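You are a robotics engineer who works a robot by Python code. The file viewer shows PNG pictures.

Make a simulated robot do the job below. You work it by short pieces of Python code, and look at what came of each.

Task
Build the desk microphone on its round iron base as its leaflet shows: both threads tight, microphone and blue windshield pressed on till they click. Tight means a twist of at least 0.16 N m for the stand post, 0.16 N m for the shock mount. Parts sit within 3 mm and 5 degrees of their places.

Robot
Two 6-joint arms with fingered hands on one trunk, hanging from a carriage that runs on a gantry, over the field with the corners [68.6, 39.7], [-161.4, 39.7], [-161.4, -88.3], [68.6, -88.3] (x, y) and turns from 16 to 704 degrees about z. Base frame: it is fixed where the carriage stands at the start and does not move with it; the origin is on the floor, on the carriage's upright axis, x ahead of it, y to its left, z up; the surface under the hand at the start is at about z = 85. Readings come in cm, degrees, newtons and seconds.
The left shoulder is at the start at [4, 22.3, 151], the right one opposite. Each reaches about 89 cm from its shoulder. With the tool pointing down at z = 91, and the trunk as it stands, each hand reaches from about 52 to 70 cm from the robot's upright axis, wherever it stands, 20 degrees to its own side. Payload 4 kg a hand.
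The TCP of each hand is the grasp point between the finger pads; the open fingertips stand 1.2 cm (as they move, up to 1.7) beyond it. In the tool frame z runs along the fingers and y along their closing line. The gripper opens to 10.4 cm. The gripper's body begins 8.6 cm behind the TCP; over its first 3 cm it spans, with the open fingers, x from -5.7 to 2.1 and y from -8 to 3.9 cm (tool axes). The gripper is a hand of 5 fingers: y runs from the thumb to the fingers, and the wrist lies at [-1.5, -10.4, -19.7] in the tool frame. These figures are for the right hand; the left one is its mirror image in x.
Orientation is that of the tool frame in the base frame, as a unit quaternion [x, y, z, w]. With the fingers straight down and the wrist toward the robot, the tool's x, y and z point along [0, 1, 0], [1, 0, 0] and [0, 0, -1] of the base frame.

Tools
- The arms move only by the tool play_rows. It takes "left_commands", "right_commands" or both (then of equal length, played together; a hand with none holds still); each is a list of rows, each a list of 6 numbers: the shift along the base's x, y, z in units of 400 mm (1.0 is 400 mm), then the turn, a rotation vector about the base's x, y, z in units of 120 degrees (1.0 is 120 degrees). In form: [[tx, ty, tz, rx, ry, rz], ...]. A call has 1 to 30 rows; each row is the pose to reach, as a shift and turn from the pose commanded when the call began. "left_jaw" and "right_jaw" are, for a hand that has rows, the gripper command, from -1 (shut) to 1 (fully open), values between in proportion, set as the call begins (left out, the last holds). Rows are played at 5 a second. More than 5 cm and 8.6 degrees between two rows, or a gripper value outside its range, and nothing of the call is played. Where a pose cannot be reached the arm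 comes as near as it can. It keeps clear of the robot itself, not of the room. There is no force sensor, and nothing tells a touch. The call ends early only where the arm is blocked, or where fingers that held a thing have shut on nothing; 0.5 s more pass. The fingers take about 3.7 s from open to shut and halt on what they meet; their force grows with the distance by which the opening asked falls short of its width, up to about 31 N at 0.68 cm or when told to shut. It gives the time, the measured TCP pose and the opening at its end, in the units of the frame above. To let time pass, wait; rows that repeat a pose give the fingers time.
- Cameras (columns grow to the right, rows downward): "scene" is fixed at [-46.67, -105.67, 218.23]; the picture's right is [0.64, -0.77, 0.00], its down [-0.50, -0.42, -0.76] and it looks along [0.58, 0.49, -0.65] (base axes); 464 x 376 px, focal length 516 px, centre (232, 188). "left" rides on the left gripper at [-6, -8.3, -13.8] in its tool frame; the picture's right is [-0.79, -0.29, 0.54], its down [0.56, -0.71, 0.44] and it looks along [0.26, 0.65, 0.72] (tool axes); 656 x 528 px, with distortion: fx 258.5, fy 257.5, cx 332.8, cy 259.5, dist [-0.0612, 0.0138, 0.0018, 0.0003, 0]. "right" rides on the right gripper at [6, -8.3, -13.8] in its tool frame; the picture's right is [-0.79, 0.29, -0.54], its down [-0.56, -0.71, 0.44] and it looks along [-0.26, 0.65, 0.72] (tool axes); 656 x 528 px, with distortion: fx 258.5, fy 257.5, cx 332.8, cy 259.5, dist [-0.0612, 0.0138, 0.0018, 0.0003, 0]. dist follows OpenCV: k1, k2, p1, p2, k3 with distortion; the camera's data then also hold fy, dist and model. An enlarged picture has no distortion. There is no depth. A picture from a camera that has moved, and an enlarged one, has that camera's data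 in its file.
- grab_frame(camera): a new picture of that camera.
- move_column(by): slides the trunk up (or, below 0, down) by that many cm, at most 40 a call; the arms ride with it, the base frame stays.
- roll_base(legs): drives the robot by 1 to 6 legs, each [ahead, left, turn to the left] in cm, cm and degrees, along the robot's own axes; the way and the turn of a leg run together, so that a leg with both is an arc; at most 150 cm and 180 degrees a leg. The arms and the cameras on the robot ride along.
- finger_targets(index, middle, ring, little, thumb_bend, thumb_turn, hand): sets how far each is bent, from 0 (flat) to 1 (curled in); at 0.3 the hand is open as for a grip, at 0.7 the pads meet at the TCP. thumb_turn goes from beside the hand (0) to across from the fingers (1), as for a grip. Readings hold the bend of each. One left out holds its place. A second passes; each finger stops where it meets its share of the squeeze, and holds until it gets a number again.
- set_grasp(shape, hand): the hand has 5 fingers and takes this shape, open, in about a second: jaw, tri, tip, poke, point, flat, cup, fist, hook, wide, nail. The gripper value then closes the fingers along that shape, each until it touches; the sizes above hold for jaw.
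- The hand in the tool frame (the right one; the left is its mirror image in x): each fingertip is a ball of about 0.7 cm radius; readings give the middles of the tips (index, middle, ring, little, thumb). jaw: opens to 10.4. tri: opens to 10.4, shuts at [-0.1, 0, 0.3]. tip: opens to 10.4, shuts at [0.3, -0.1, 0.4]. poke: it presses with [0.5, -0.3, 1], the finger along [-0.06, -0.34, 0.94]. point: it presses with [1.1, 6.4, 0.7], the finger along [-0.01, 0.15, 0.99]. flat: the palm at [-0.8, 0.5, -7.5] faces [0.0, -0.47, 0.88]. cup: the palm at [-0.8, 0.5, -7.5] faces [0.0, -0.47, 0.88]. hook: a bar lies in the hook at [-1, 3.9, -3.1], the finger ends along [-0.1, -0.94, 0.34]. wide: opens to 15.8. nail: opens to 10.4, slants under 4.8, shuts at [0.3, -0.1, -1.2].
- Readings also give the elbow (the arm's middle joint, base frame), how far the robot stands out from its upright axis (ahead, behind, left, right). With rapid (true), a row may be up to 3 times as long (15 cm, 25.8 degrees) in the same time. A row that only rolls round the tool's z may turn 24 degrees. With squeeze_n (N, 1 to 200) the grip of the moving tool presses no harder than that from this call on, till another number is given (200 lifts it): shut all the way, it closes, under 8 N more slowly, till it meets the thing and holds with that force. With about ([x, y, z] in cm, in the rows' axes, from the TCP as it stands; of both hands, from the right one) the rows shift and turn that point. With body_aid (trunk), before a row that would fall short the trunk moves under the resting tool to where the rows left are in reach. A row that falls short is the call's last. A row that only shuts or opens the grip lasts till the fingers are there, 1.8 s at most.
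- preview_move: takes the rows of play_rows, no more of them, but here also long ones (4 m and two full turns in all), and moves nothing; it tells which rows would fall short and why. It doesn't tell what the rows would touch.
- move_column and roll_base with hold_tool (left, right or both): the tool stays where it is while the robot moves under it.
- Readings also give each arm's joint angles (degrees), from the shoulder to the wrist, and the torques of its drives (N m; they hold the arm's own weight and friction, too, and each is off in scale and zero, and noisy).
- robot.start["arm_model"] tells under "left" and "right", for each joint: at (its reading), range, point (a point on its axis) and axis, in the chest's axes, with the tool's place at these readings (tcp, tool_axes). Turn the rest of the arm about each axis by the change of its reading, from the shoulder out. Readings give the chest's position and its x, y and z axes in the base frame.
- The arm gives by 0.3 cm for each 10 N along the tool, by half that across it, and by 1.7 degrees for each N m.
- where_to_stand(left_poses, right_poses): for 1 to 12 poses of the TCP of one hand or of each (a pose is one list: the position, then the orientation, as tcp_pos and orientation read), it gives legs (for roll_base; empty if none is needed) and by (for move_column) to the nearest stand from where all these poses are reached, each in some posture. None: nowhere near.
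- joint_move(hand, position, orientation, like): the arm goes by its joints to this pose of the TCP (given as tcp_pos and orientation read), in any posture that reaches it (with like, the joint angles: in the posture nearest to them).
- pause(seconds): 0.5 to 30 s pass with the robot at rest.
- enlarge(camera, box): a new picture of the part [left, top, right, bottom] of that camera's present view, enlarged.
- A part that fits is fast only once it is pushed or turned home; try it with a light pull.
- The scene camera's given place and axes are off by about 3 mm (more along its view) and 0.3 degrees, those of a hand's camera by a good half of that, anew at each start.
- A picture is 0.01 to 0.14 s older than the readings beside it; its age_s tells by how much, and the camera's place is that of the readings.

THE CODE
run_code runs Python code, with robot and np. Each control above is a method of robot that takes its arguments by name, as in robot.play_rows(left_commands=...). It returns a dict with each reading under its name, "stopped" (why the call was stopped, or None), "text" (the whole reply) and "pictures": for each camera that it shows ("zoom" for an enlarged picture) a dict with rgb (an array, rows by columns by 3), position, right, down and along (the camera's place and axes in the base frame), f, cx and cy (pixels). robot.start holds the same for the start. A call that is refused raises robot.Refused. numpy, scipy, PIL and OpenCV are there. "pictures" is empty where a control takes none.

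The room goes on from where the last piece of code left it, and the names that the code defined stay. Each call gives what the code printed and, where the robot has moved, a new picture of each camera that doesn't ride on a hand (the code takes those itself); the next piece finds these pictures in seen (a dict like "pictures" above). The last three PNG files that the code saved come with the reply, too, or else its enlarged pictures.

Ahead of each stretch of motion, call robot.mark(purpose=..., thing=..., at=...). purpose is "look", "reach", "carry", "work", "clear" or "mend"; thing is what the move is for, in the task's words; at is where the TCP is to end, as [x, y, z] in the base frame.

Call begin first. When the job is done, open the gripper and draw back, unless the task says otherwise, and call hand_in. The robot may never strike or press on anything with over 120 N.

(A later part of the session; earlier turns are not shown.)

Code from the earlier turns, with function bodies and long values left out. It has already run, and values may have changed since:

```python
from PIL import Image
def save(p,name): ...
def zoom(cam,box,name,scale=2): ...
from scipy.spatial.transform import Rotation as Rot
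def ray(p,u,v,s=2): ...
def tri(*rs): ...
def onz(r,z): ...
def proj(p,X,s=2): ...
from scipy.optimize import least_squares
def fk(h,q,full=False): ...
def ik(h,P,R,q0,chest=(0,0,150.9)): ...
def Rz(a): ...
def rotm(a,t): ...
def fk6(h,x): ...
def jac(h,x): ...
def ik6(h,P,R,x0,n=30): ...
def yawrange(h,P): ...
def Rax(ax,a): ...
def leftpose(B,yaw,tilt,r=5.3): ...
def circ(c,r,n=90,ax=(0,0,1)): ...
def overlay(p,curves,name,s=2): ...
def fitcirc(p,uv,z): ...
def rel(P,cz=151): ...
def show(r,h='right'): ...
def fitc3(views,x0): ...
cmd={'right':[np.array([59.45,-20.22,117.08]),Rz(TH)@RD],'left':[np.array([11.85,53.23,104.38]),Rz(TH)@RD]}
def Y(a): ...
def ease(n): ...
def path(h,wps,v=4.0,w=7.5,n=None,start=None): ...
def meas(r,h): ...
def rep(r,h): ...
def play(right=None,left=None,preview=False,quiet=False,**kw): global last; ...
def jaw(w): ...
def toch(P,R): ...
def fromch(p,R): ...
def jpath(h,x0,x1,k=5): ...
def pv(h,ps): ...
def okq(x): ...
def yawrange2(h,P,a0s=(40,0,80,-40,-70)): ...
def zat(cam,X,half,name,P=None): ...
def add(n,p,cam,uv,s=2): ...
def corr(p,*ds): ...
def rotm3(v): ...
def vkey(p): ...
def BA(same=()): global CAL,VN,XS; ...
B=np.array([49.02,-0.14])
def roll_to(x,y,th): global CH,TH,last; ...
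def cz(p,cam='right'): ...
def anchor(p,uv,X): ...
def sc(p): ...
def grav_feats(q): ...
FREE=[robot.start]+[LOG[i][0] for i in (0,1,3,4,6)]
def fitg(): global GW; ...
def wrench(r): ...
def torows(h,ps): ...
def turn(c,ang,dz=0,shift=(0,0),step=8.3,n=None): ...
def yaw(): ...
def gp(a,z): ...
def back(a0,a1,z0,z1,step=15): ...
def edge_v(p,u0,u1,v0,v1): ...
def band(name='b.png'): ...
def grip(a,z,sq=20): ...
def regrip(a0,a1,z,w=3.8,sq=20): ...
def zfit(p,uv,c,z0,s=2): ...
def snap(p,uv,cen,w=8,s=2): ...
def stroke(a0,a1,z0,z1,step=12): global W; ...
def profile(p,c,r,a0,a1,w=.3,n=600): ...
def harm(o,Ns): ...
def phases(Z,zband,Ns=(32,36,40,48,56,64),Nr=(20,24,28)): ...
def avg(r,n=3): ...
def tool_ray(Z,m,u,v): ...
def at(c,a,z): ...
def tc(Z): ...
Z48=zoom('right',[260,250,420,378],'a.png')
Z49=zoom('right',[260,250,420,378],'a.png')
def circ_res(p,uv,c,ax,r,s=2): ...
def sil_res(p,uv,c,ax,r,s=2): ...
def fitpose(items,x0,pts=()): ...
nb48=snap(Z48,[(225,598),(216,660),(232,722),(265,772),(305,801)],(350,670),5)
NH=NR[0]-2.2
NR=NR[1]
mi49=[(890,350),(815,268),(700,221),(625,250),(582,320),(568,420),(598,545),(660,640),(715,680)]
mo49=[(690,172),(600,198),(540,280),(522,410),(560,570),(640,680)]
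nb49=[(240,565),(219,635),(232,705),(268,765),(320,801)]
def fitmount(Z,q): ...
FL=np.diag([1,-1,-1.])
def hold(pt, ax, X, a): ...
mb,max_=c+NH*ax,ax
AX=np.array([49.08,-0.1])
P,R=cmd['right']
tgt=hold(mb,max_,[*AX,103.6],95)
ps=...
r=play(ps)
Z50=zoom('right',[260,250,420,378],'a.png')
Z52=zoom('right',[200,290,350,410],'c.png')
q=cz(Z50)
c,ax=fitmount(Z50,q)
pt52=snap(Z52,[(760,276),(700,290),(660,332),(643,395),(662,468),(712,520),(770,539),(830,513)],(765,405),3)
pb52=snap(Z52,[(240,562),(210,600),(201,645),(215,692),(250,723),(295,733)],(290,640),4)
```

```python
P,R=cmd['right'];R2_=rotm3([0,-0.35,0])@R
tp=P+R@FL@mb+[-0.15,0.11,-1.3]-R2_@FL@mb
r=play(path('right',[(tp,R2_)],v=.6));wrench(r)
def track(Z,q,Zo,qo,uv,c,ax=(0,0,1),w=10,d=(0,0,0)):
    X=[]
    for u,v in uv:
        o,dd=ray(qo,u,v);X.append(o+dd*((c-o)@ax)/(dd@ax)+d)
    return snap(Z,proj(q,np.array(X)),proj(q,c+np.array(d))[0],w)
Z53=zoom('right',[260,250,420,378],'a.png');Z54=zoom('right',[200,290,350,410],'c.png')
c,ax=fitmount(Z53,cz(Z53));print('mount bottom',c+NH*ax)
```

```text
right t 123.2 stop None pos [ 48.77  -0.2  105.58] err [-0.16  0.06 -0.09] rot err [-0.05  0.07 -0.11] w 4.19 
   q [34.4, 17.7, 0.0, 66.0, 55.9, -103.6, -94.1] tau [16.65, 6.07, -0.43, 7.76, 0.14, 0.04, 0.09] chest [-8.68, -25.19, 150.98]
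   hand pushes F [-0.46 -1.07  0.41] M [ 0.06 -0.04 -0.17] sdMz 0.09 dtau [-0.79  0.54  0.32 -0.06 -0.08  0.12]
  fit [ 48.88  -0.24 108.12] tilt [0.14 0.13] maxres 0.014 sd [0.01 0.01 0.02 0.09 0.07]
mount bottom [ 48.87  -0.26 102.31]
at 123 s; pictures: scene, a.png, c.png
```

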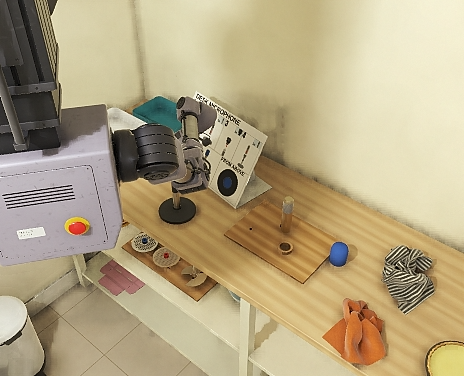

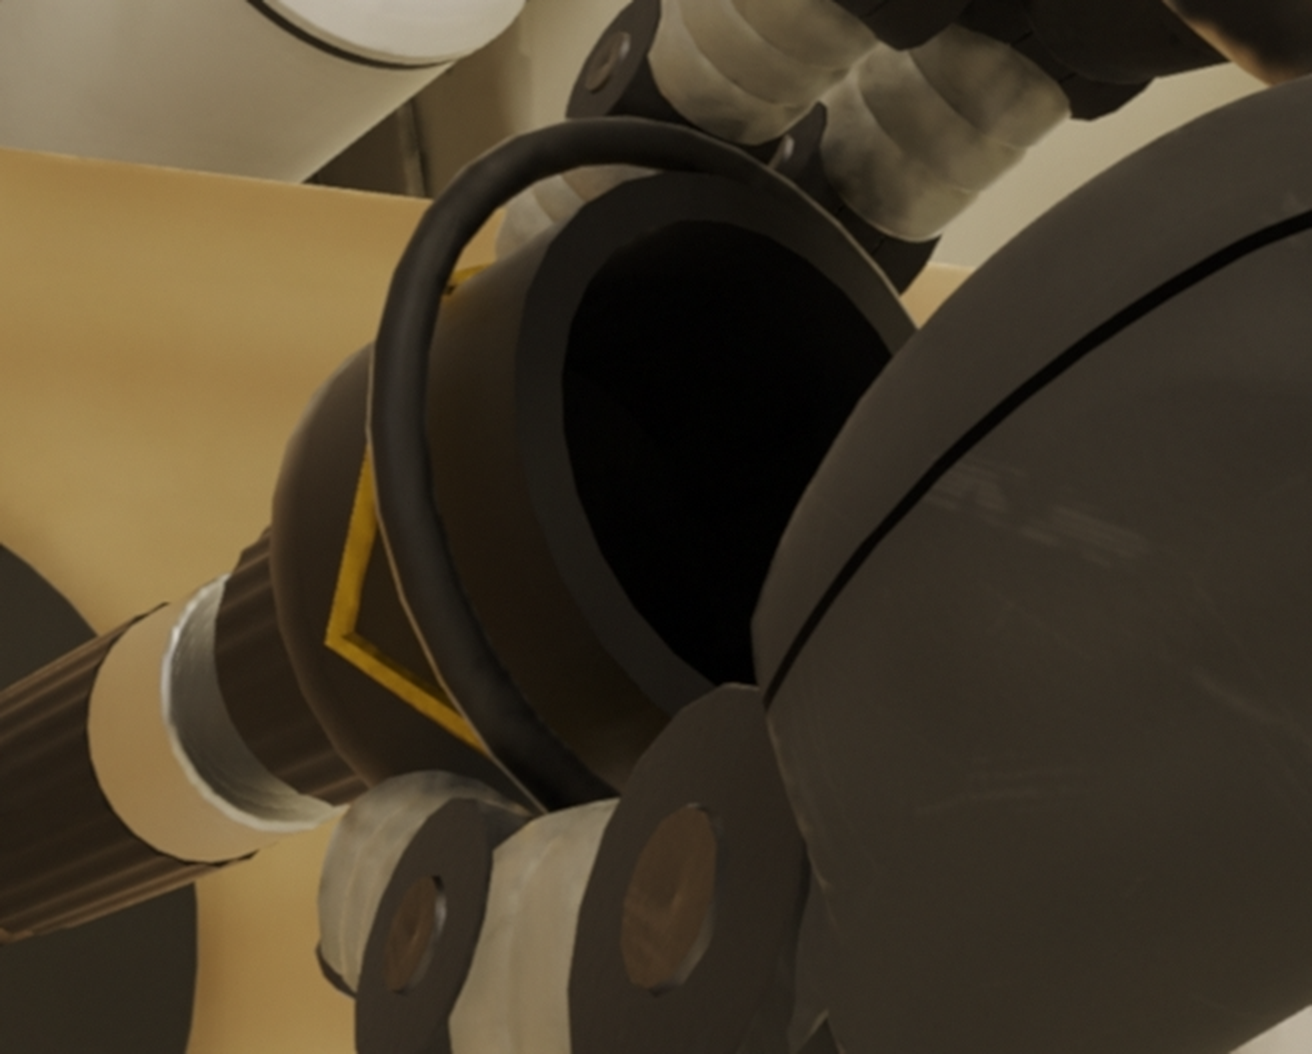

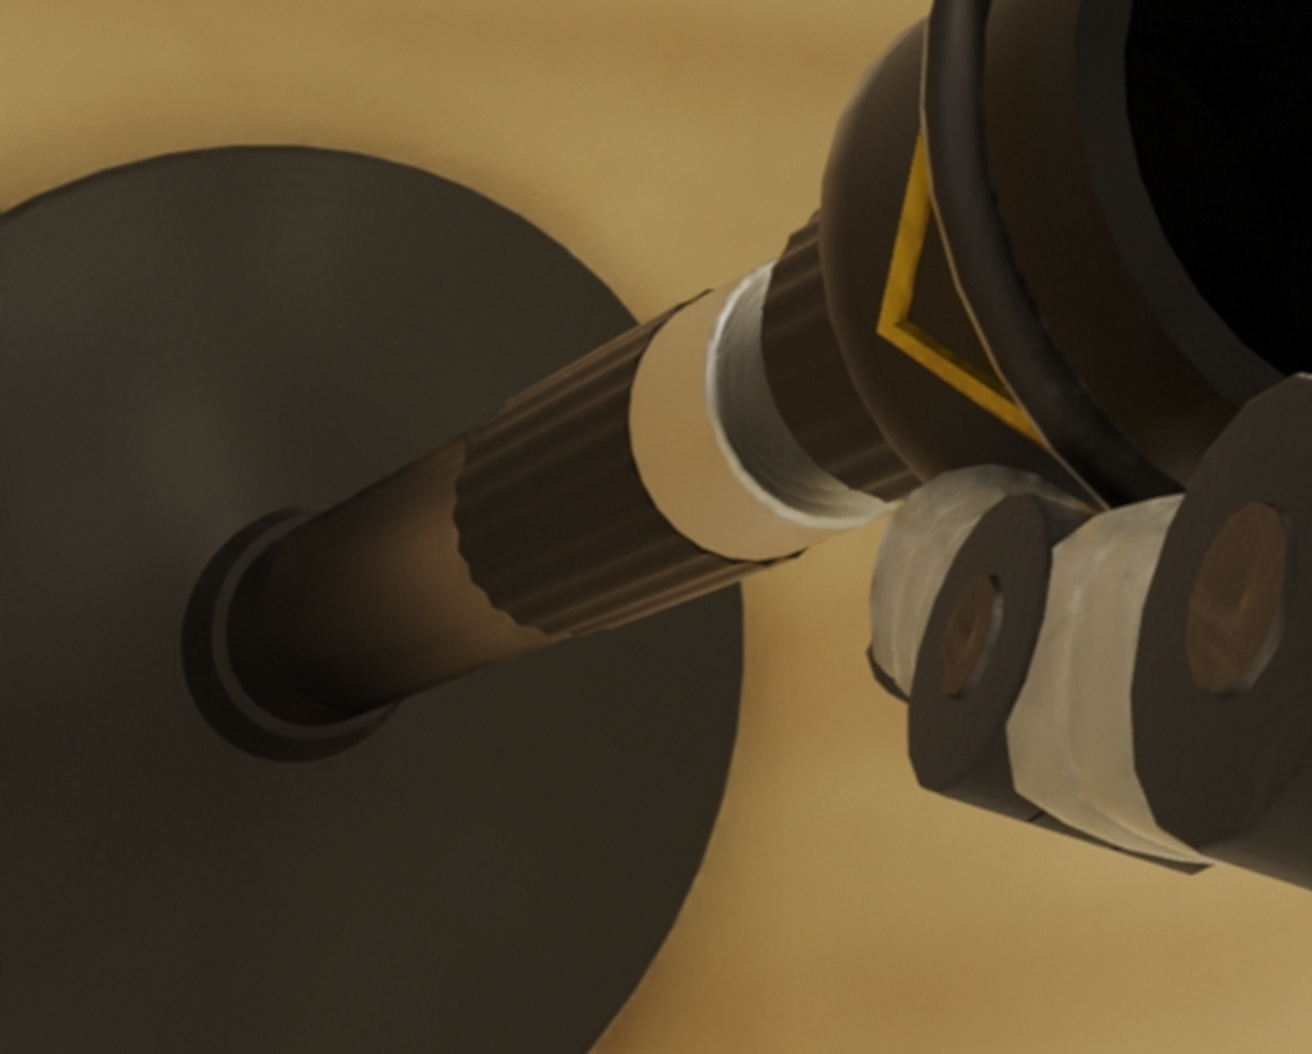

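```python
pt54=snap(Z54,[(765,264),(722,305),(705,370),(718,445),(762,502),(825,529),(875,517)],(830,395),3)
print(fitcirc(cz(Z54),pt54,101.05),fitcirc(cz(Z54),pt54,100.9))
pb54=snap(Z54,[(265,552),(236,590),(226,635),(240,685),(278,716),(322,725)],(320,630),4)
print(fitcirc(cz(Z54),pb54,88.1))
fitpose([(cz(Z54),pt54,0,1.245),(cz(Z54),pb54,-12.95,1.25)],[49,0,101])
```

```text
(array([48.96, -0.25,  1.23]), np.float64(0.005620112008125844)) (array([48.92, -0.16,  1.25]), np.float64(0.005667823780375558))
(array([48.97, -0.31,  1.25]), np.float64(0.0033993295278973434))
  fit [ 48.93  -0.17 100.9 ] tilt [-0.1  0.4] maxres 0.005 sd [0.02 0.05 0.1  0.05 0.1 ]
at 123 s; pictures: none, as the robot has not moved
```

```python
P,R=cmd['right'];d=np.array([.06,.04,0])
r=play([(P+d+[0,0,-k],R) for k in (.1,.3,.55,.8,1.0)]);wrench(r)
Z55=zoom('right',[260,250,420,378],'a.png');Z56=zoom('right',[200,290,350,410],'c.png')
c,ax=fitmount(Z55,cz(Z55));print('mount bottom',c+NH*ax);ct,axt=fitmount(Z55,tc(Z55))
```

```text
right t 124.5 stop None pos [ 48.8   -0.19 104.9 ] err [-0.19  0.03  0.23] rot err [ 0.1   0.28 -0.11] w 4.19 
   q [34.9, 17.5, 0.0, 63.8, 55.5, -102.8, -95.5] tau [15.82, 7.23, 0.05, 6.42, -0.71, 0.83, -0.1] chest [-8.69, -25.19, 151.0]
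   hand pushes F [ 3.96  0.32 -5.42] M [ 0.06  0.01 -0.16] sdMz 0.10 dtau [-1.71  1.75 -1.   -0.92  0.74 -0.07]
  fit [ 49.    -0.15 107.5 ] tilt [ 0.21 -0.15] maxres 0.023 sd [0.01 0.01 0.02 0.09 0.07]
mount bottom [ 48.98  -0.13 101.69]
  fit [-0.31 -0.3   2.47] tilt [-3.51 -2.93] maxres 0.023 sd [0.01 0.01 0.02 0.08 0.08]
at 124 s; pictures: scene, a.png, c.png
```

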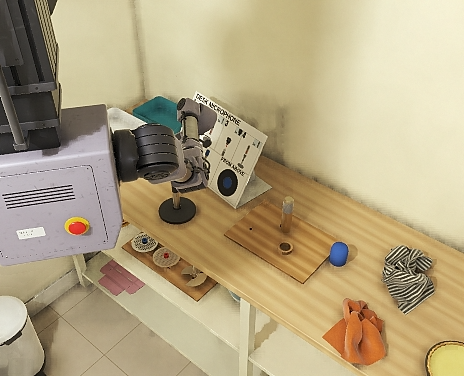

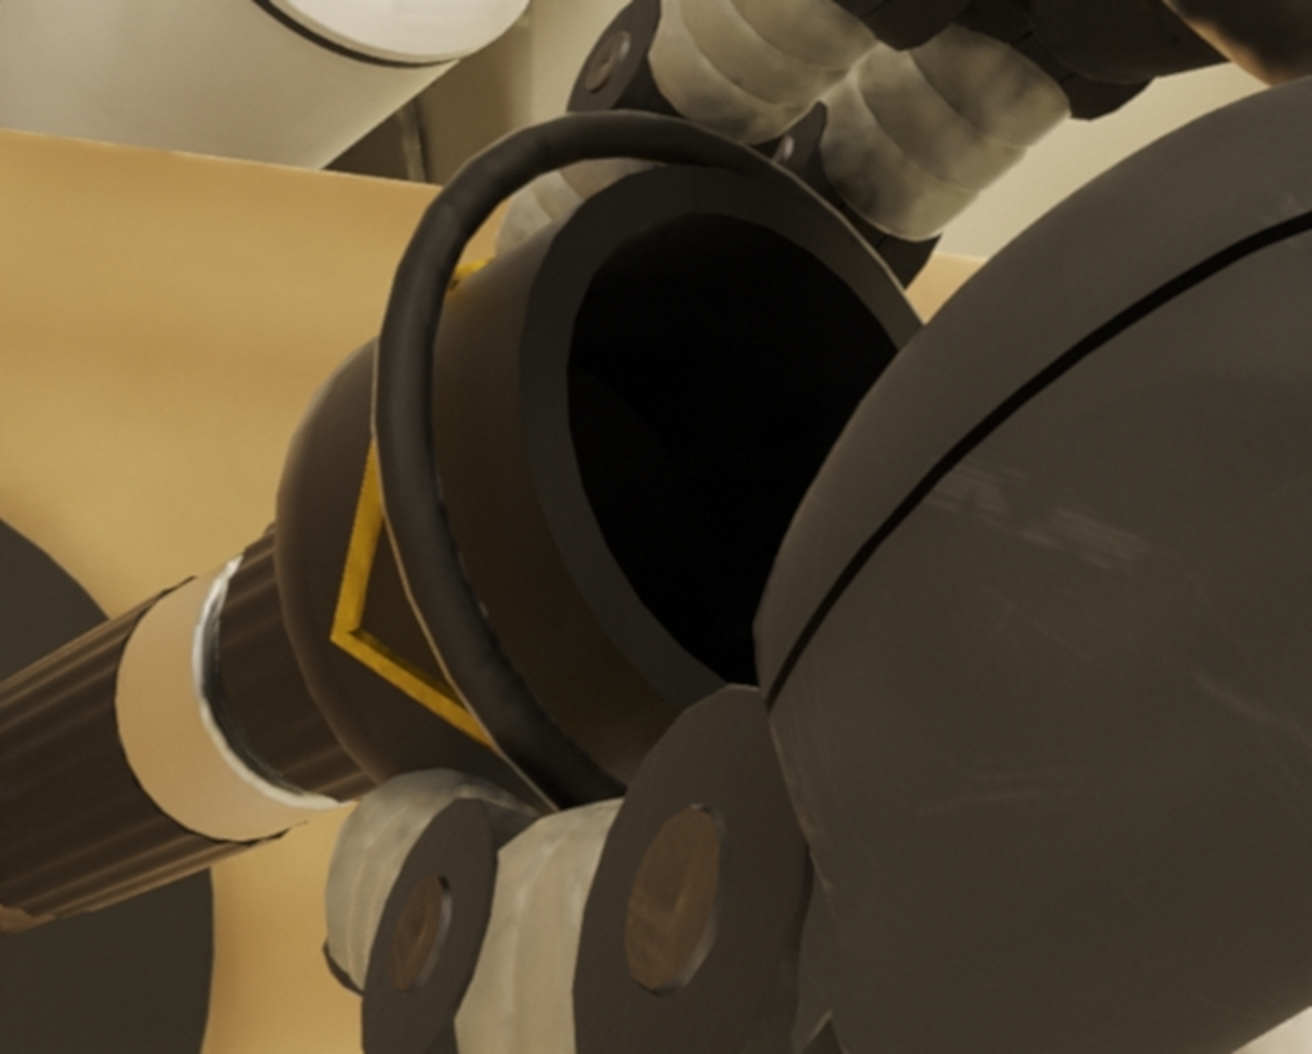

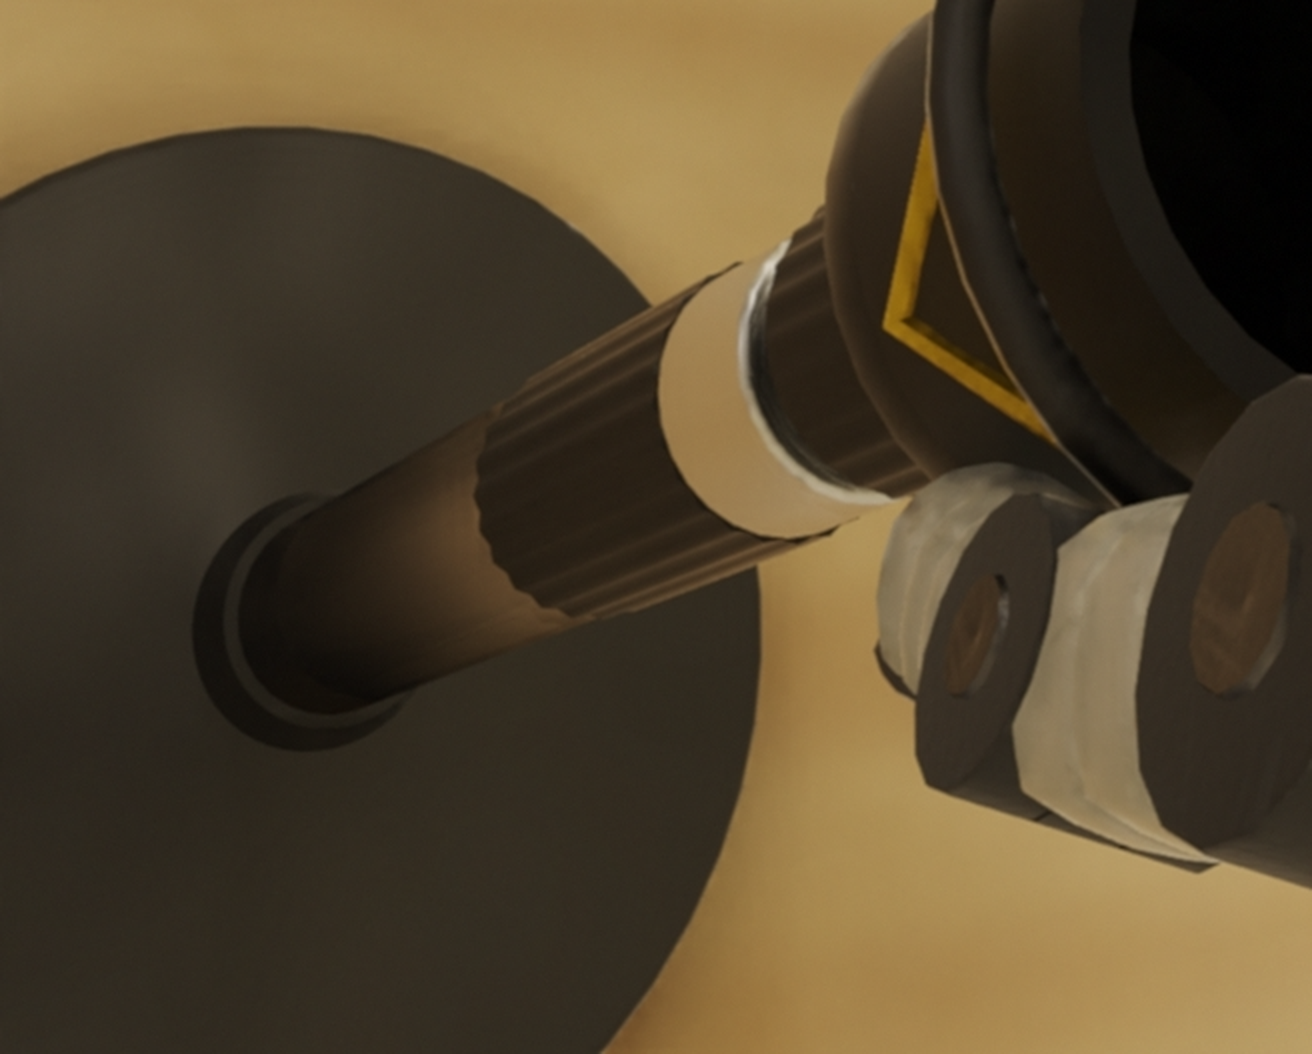

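```python
P,R=cmd['right'];AXc=(P+R@FL@(ct+NH*axt))[:2];print(AXc)
robot.mark(purpose='work',thing='shock mount',at=[49.0,-0.1,104.5])
ps=turn(AXc,-215,-0.07,(-0.06,0));print(len(ps))
r=play(ps);wrench(r);print(r['right_fingertips'],yaw())
Z57=zoom('right',[260,250,420,378],'a.png');Z58=zat('scene',[*B,102],25,'b.png');Z59=zoom('right',[200,290,350,410],'c.png')
c,ax=fitmount(Z57,cz(Z57));print('mount bottom',c+NH*ax);ct,axt=fitmount(Z57,tc(Z57))
```

```text
[48.93  0.01]
28
right t 130.4 stop None pos [ 49.02   0.1  104.77] err [ 0.06 -0.13  0.17] rot err [-0.33 -0.32 -0.03] w 4.1 
   q [42.5, -6.7, 0.0, 39.6, -36.6, -107.7, 121.1] tau [17.91, -2.33, -0.23, 5.82, -0.2, 0.63, 0.12] chest [-8.65, -25.21, 150.98]
   hand pushes F [ 1.03  4.68 -6.78] M [-0.02  0.04 -0.23] sdMz 0.09 dtau [-1.13 -1.83 -1.    1.23  1.19  0.15]
[[0.76, 2.52, 0.42], [-0.97, 2.51, 0.24], [-2.7, -0.33, -6.54], [-4.27, -0.67, -7.07], [0.02, -2.84, 0.14]] -119.8955829883817
  fit [ 48.94  -0.1  107.4 ] tilt [-0.35  0.25] maxres 0.087 sd [0.   0.02 0.02 0.08 0.08]
mount bottom [ 48.97  -0.12 101.59]
  fit [-0.35 -0.19  2.56] tilt [-3.83 -2.91] maxres 0.087 sd [0.01 0.01 0.02 0.08 0.08]
at 130 s; pictures: scene, a.png, b.png, c.png
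```

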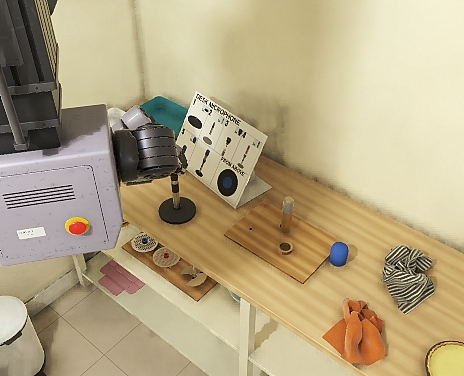

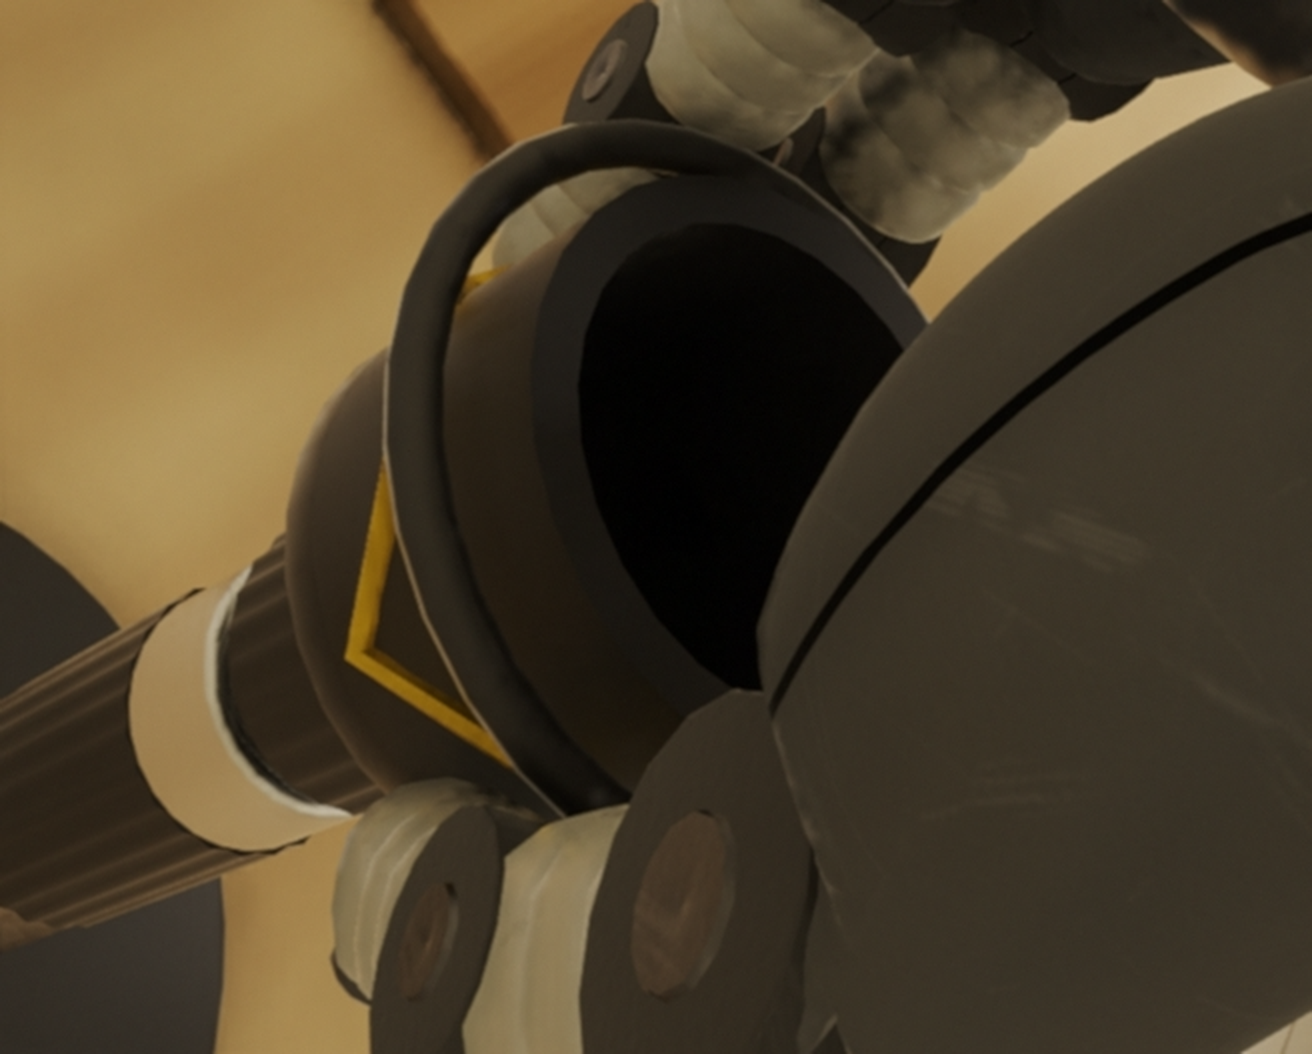

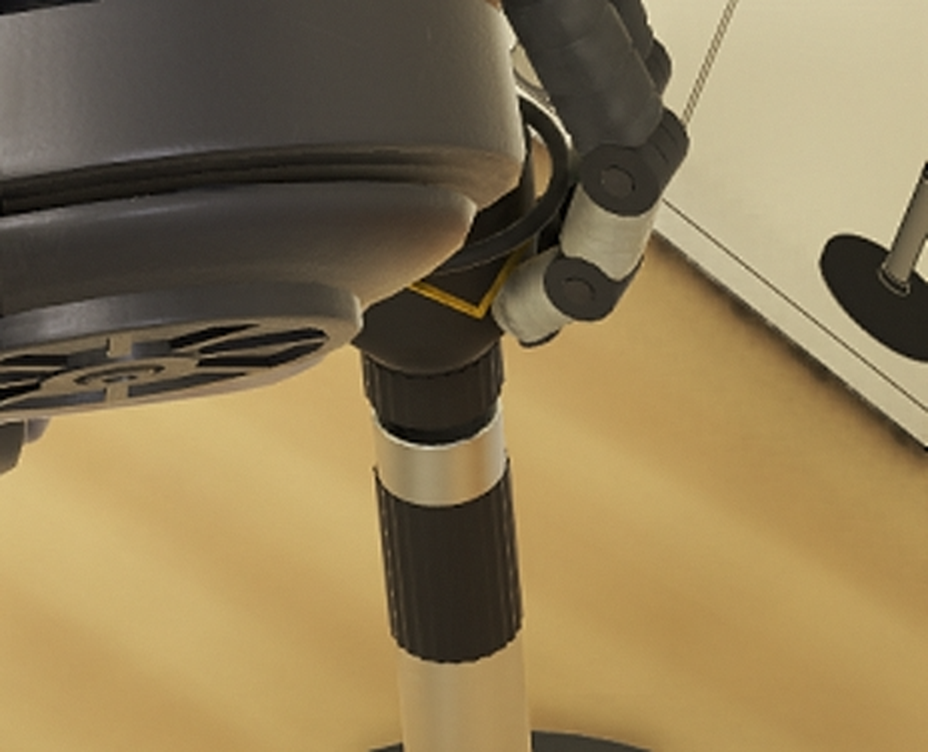

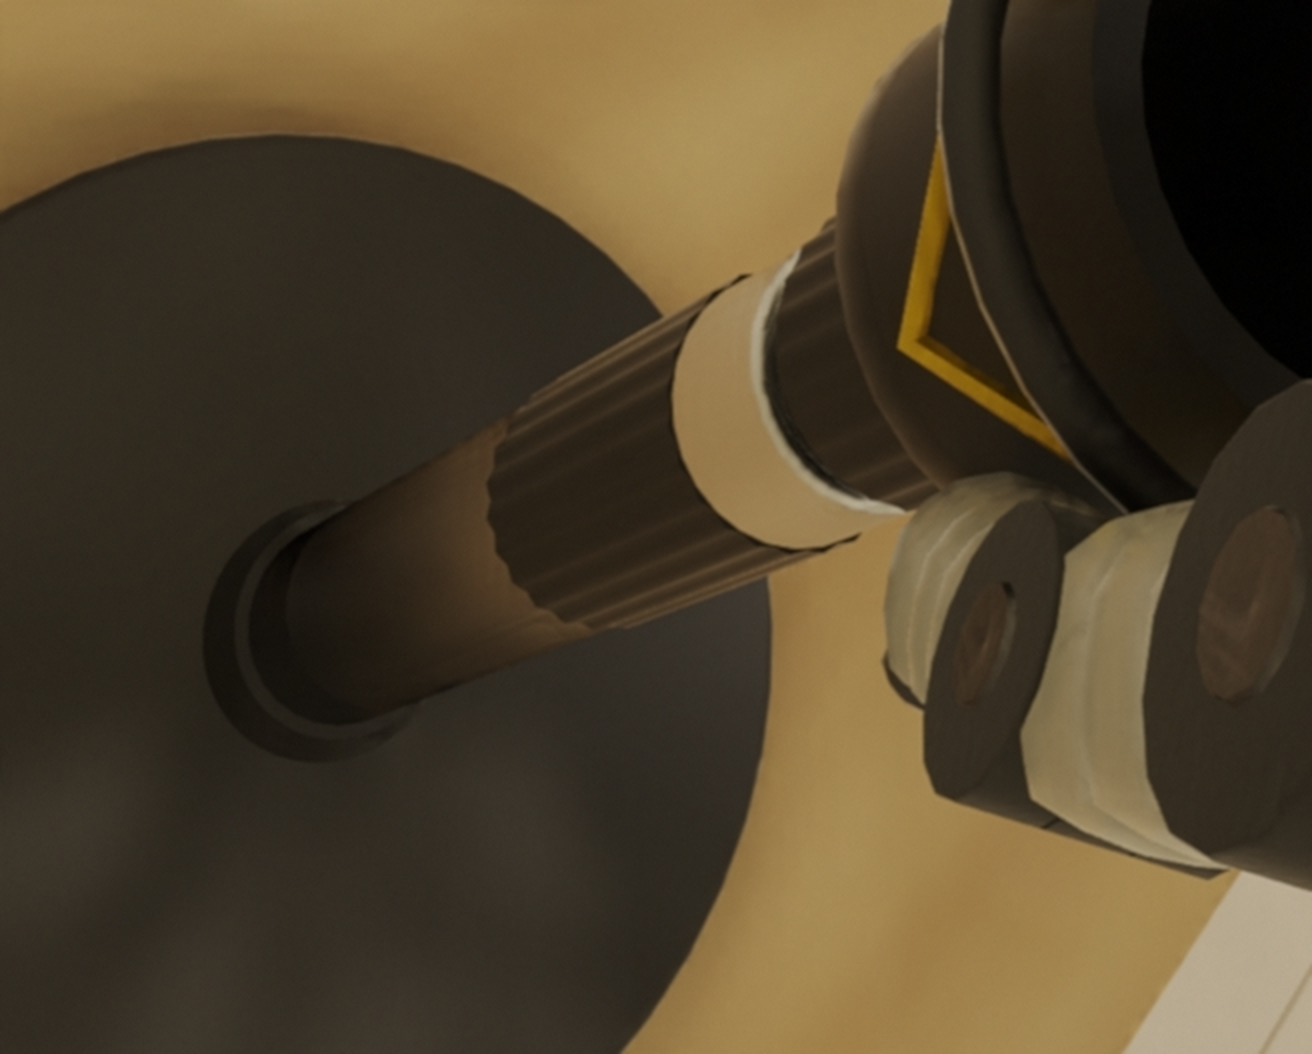

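```python
AX=np.array([49.0,-0.1]);OFF=np.array([-0.14,0.03,0])
print(pv('right',[gp(-120,105.0)]+back(-120,105,105,105)))
P,R=cmd['right']
r=play([(P+[0,0,.12],R)]*2+path('right',[gp(-120,105.0)],n=3,start=(P+[0,0,.12],R)),right_jaw=jaw(6.2))
r=play(back(-120,105,105,105));FREE.append(r);fitg()
r=play([gp(105,105)]*4,right_jaw=-1,squeeze_n=16);wrench(r)
Z60=zoom('right',[260,250,420,378],'c.png')
stroke(105,-120,105,104.88)
Z61=zoom('right',[260,250,420,378],'a.png');Z62=zat('scene',[*B,102],25,'b.png')
```

```text
every row is in reach
right t 131.9 stop None pos [ 49.01   0.07 104.9 ] err [-0.11  0.09 -0.1 ] rot err [ 0.16 -0.2   0.06] w 6.13 
   q [38.3, -6.6, 0.0, 48.5, -36.6, -107.3, 120.4] tau [18.16, -1.64, -0.21, 7.22, -1.42, -0.2, 0.1] chest [-8.67, -25.18, 150.98]
right t 135.9 stop None pos [ 48.95  -0.28 105.06] err [-0.03 -0.04  0.06] rot err [-0.13  0.19 -0.08] w 6.11 
   q [41.4, 14.0, 0.0, 54.1, 46.4, -108.8, -104.9] tau [18.46, 4.05, 0.0, 6.54, -0.09, -0.16, -0.01] chest [-8.67, -25.19, 150.98]
right t 137.8 stop None pos [ 48.99  -0.35 104.82] err [ 0.01 -0.11 -0.18] rot err [ 0.22  0.29 -0.17] w 4.24 
   q [41.5, 14.1, 0.0, 53.7, 46.7, -108.6, -105.2] tau [19.02, 5.36, 0.14, 7.29, -0.08, -0.44, 0.1] chest [-8.68, -25.18, 150.98]
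   hand pushes F [-0.14 -1.22  1.62] M [ 0.08  0.06 -0.05] sdMz 0.09 dtau [ 0.29  0.92  0.13  0.01 -0.25  0.06]
right t 142.5 stop None pos [ 48.92  -0.01 104.75] err [-0.2   0.01 -0.13] rot err [-0.09 -0.72 -0.17] w 4.16 
   q [38.4, -6.7, 0.0, 47.9, -37.0, -106.9, 121.1] tau [19.61, 2.26, -0.43, 7.09, -1.55, 0.49, 0.25] chest [-8.72, -25.19, 150.98]
   hand pushes F [ 5.53  0.76 -2.27] M [ 0.04  0.21 -0.16] sdMz 0.09 dtau [ 1.19  2.78  0.03 -0.15  0.81  0.2 ]
   tips [[0.73, 2.76, 0.35], [-0.99, 2.51, 0.38], [-0.25, -2.87, 0.21]]
at 142 s; pictures: scene, c.png, a.png, b.png
```

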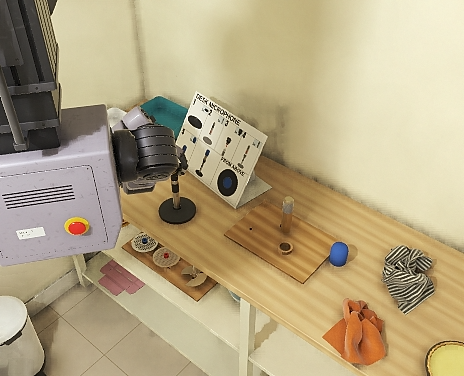

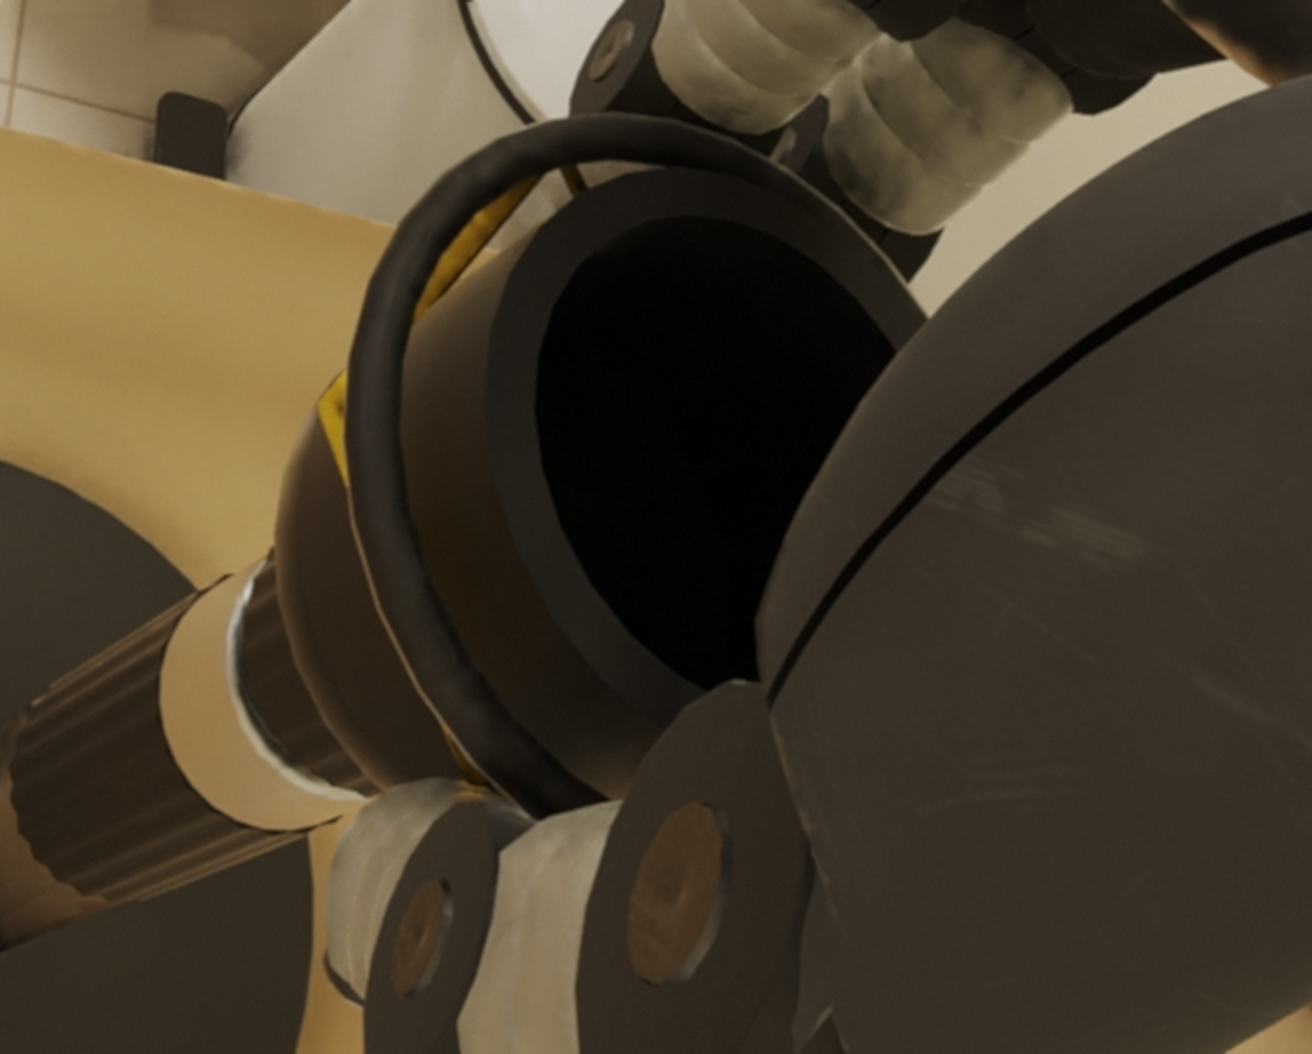

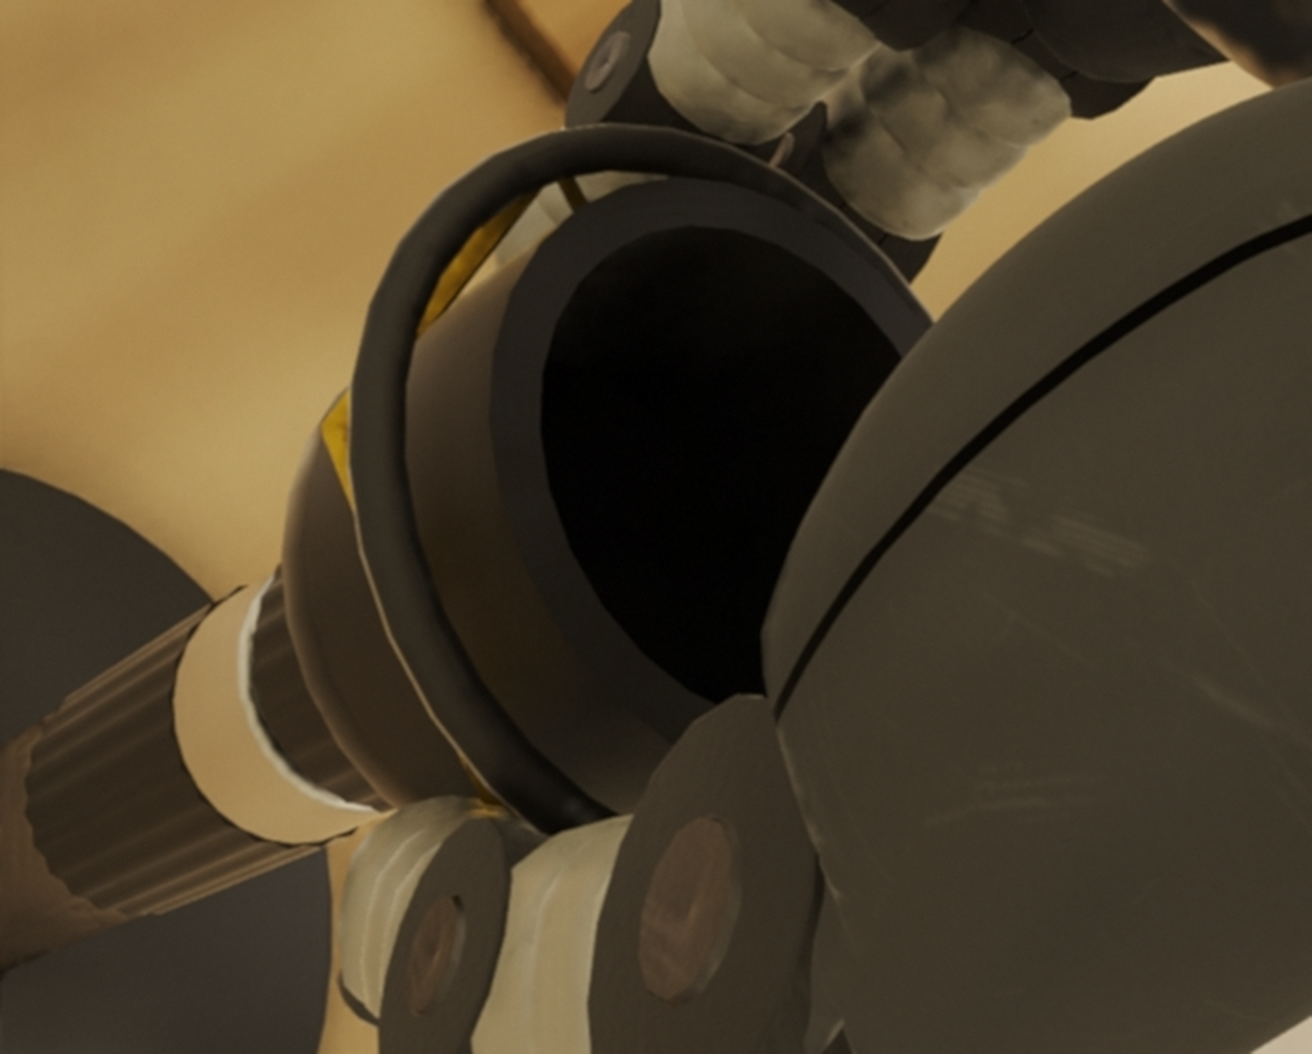

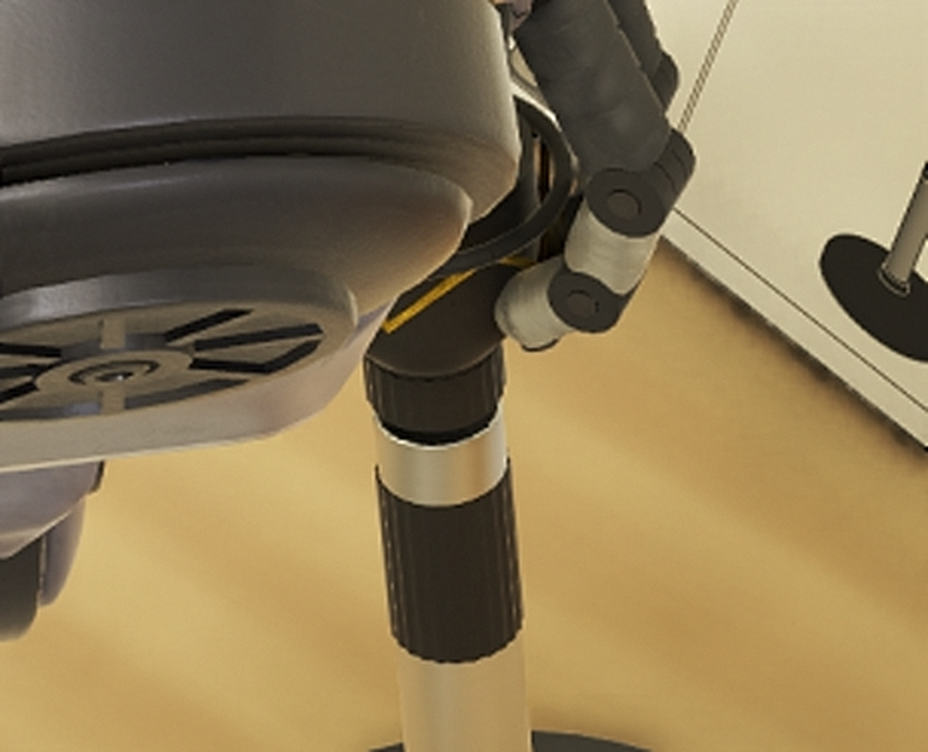

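```python
def yel(Z):
    a=np.asarray(Z['rgb'],float);m=(a[...,2]<.22*a[...,0])&(a[...,1]>.62*a[...,0])&(a[...,0]>70);m[:,:130]=0;m[:70]=0;m[:,330:]=0
    v,u=np.nonzero(m);return np.array([2*u.mean(),2*v.mean(),len(u)])
print(yel(Z60),yel(Z61))
AX=np.array([48.94,-0.1]);z=104.9;tot=440;ims=[]
for k in range(3):
    regrip(-120,105,z,w=5.9,sq=16);Za=zoom('right',[260,250,420,378],'x.jpg')
    r=stroke(105,-120,z,z-.13);z-=.1;tot+=225;Zb=zoom('right',[260,250,420,378],'x.jpg');print(tot,yel(Za),yel(Zb));ims.append(np.vstack([Za['rgb'],Zb['rgb']]))
    if abs(yel(Za)[1]-yel(Zb)[1])>40 or W[5]<-.3 or r['stopped']:break
Image.fromarray(np.hstack(ims).astype(np.uint8)).save('a.png');Z63=zat('scene',[*B,102],25,'b.png')
```

```text
[424.3  298.87 789.  ] [422.03 321.04 804.  ]
right t 148.1 stop None pos [ 48.83  -0.11 104.92] err [-0.09  0.13  0.02] rot err [ 0.32 -0.06  0.02] w 5.91 
   q [41.5, 13.9, 0.0, 53.9, 46.4, -108.6, -105.2] tau [18.72, 4.45, -0.11, 7.07, -0.18, -0.29, 0.04] chest [-8.67, -25.19, 150.98]
right t 151.0 stop None pos [ 48.84  -0.27 104.91] err [-0.08 -0.03  0.01] rot err [ 0.22  0.29 -0.33] w 4.09 
   q [41.6, 14.0, 0.0, 53.5, 46.5, -108.4, -105.2] tau [20.88, 4.69, 0.06, 8.84, 0.06, -0.26, 0.12] chest [-8.7, -25.21, 150.98]
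   hand pushes F [0.1  0.23 4.75] M [ 0.   -0.05 -0.07] sdMz 0.09 dtau [ 2.12  0.27  1.69  0.17 -0.06  0.08]
right t 155.5 stop None pos [ 48.89  -0.02 104.8 ] err [-0.17 -0.    0.03] rot err [-0.45 -0.68 -0.06] w 4.01 
   q [38.4, -6.8, 0.0, 47.7, -37.4, -106.8, 121.0] tau [20.69, 1.04, 0.02, 8.03, -2.02, -0.14, 0.19] chest [-8.71, -25.19, 150.98]
   hand pushes F [2.5  0.21 2.53] M [ 0.03  0.1  -0.1 ] sdMz 0.09 dtau [ 2.27  1.58  0.97 -0.6   0.18  0.14]
   tips [[0.75, 2.67, 0.38], [-0.99, 2.65, 0.42], [-0.12, -2.91, 0.27]]
665 [ 363.47  644.99 1135.  ] [ 369.49  653.07 1314.  ]
right t 161.7 stop None pos [ 48.8   -0.26 104.88] err [-0.12 -0.02  0.08] rot err [ 0.03  0.16 -0.08] w 5.83 
   q [41.5, 13.9, 0.0, 53.6, 46.3, -108.6, -105.3] tau [17.95, 3.69, -0.02, 7.21, -0.19, -0.04, 0.13] chest [-8.68, -25.19, 150.98]
right t 164.2 stop None pos [ 48.94  -0.31 104.72] err [ 0.02 -0.07 -0.08] rot err [ 0.09  0.48 -0.17] w 4.15 
   q [41.8, 14.0, 0.0, 52.8, 46.5, -108.3, -105.5] tau [19.79, 6.18, -0.4, 8.11, -0.41, -0.18, 0.07] chest [-8.7, -25.18, 150.98]
   hand pushes F [ 1.84 -1.02  2.47] M [ 0.07  0.   -0.06] sdMz 0.09 dtau [ 1.06  1.8   0.97 -0.3   0.02  0.02]
right t 168.8 stop None pos [ 48.97  -0.07 104.62] err [-0.09 -0.05 -0.05] rot err [-0.13 -0.49  0.06] w 4.1 
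   q [38.3, -6.7, 0.0, 47.7, -36.9, -106.6, 120.9] tau [19.4, 1.82, -0.25, 7.34, -1.86, 0.06, 0.26] chest [-8.71, -25.18, 150.98]
   hand pushes F [ 3.93 -0.36 -0.28] M [ 0.01  0.08 -0.14] sdMz 0.09 dtau [ 1.05  2.38  0.28 -0.46  0.36  0.21]
   tips [[0.74, 2.6, 0.38], [-1.06, 2.62, 0.44], [-0.11, -2.85, 0.2]]
890 [410.96 335.37 802.  ] [409.3  353.22 774.  ]
right t 175.0 stop None pos [ 48.86  -0.23 104.73] err [-0.06  0.01  0.03] rot err [ 0.16 -0.03  0.18] w 5.81 
   q [41.5, 13.9, 0.0, 53.6, 46.2, -108.4, -105.6] tau [18.37, 3.76, 0.28, 6.87, -0.15, -0.24, 0.06] chest [-8.68, -25.2, 150.98]
right t 176.8 stop None pos [ 48.95  -0.3  104.7 ] err [ 0.03 -0.06 -0.  ] rot err [ 0.19  0.13 -0.08] w 4.07 
   q [41.5, 14.0, 0.0, 53.3, 46.3, -108.3, -105.6] tau [19.25, 4.21, 0.31, 8.12, 0.0, -0.17, 0.16] chest [-8.68, -25.19, 150.98]
   hand pushes F [-0.38  0.27  2.06] M [-0.   -0.06 -0.13] sdMz 0.09 dtau [ 0.59 -0.15  1.    0.12  0.03  0.11]
right t 181.4 stop None pos [ 49.07   0.09 104.46] err [ 0.01  0.11 -0.11] rot err [-0.34 -0.65 -0.3 ] w 4.06 
   q [38.5, -6.8, 0.0, 47.2, -37.1, -106.6, 121.4] tau [18.15, 1.37, -0.09, 6.72, -1.59, -0.64, 0.09] chest [-8.68, -25.16, 150.98]
   hand pushes F [ 1.26 -2.32 -0.08] M [ 0.03  0.14 -0.09] sdMz 0.09 dtau [-0.22  1.99 -0.31 -0.18 -0.33  0.04]
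   tips [[0.8, 2.57, 0.36], [-0.97, 2.59, 0.43], [-0.14, -2.92, 0.18]]
1115 [ 379.67  627.85 1451.  ] [ 386.17  640.64 1483.  ]
at 181 s; pictures: scene, a.png, b.png
```

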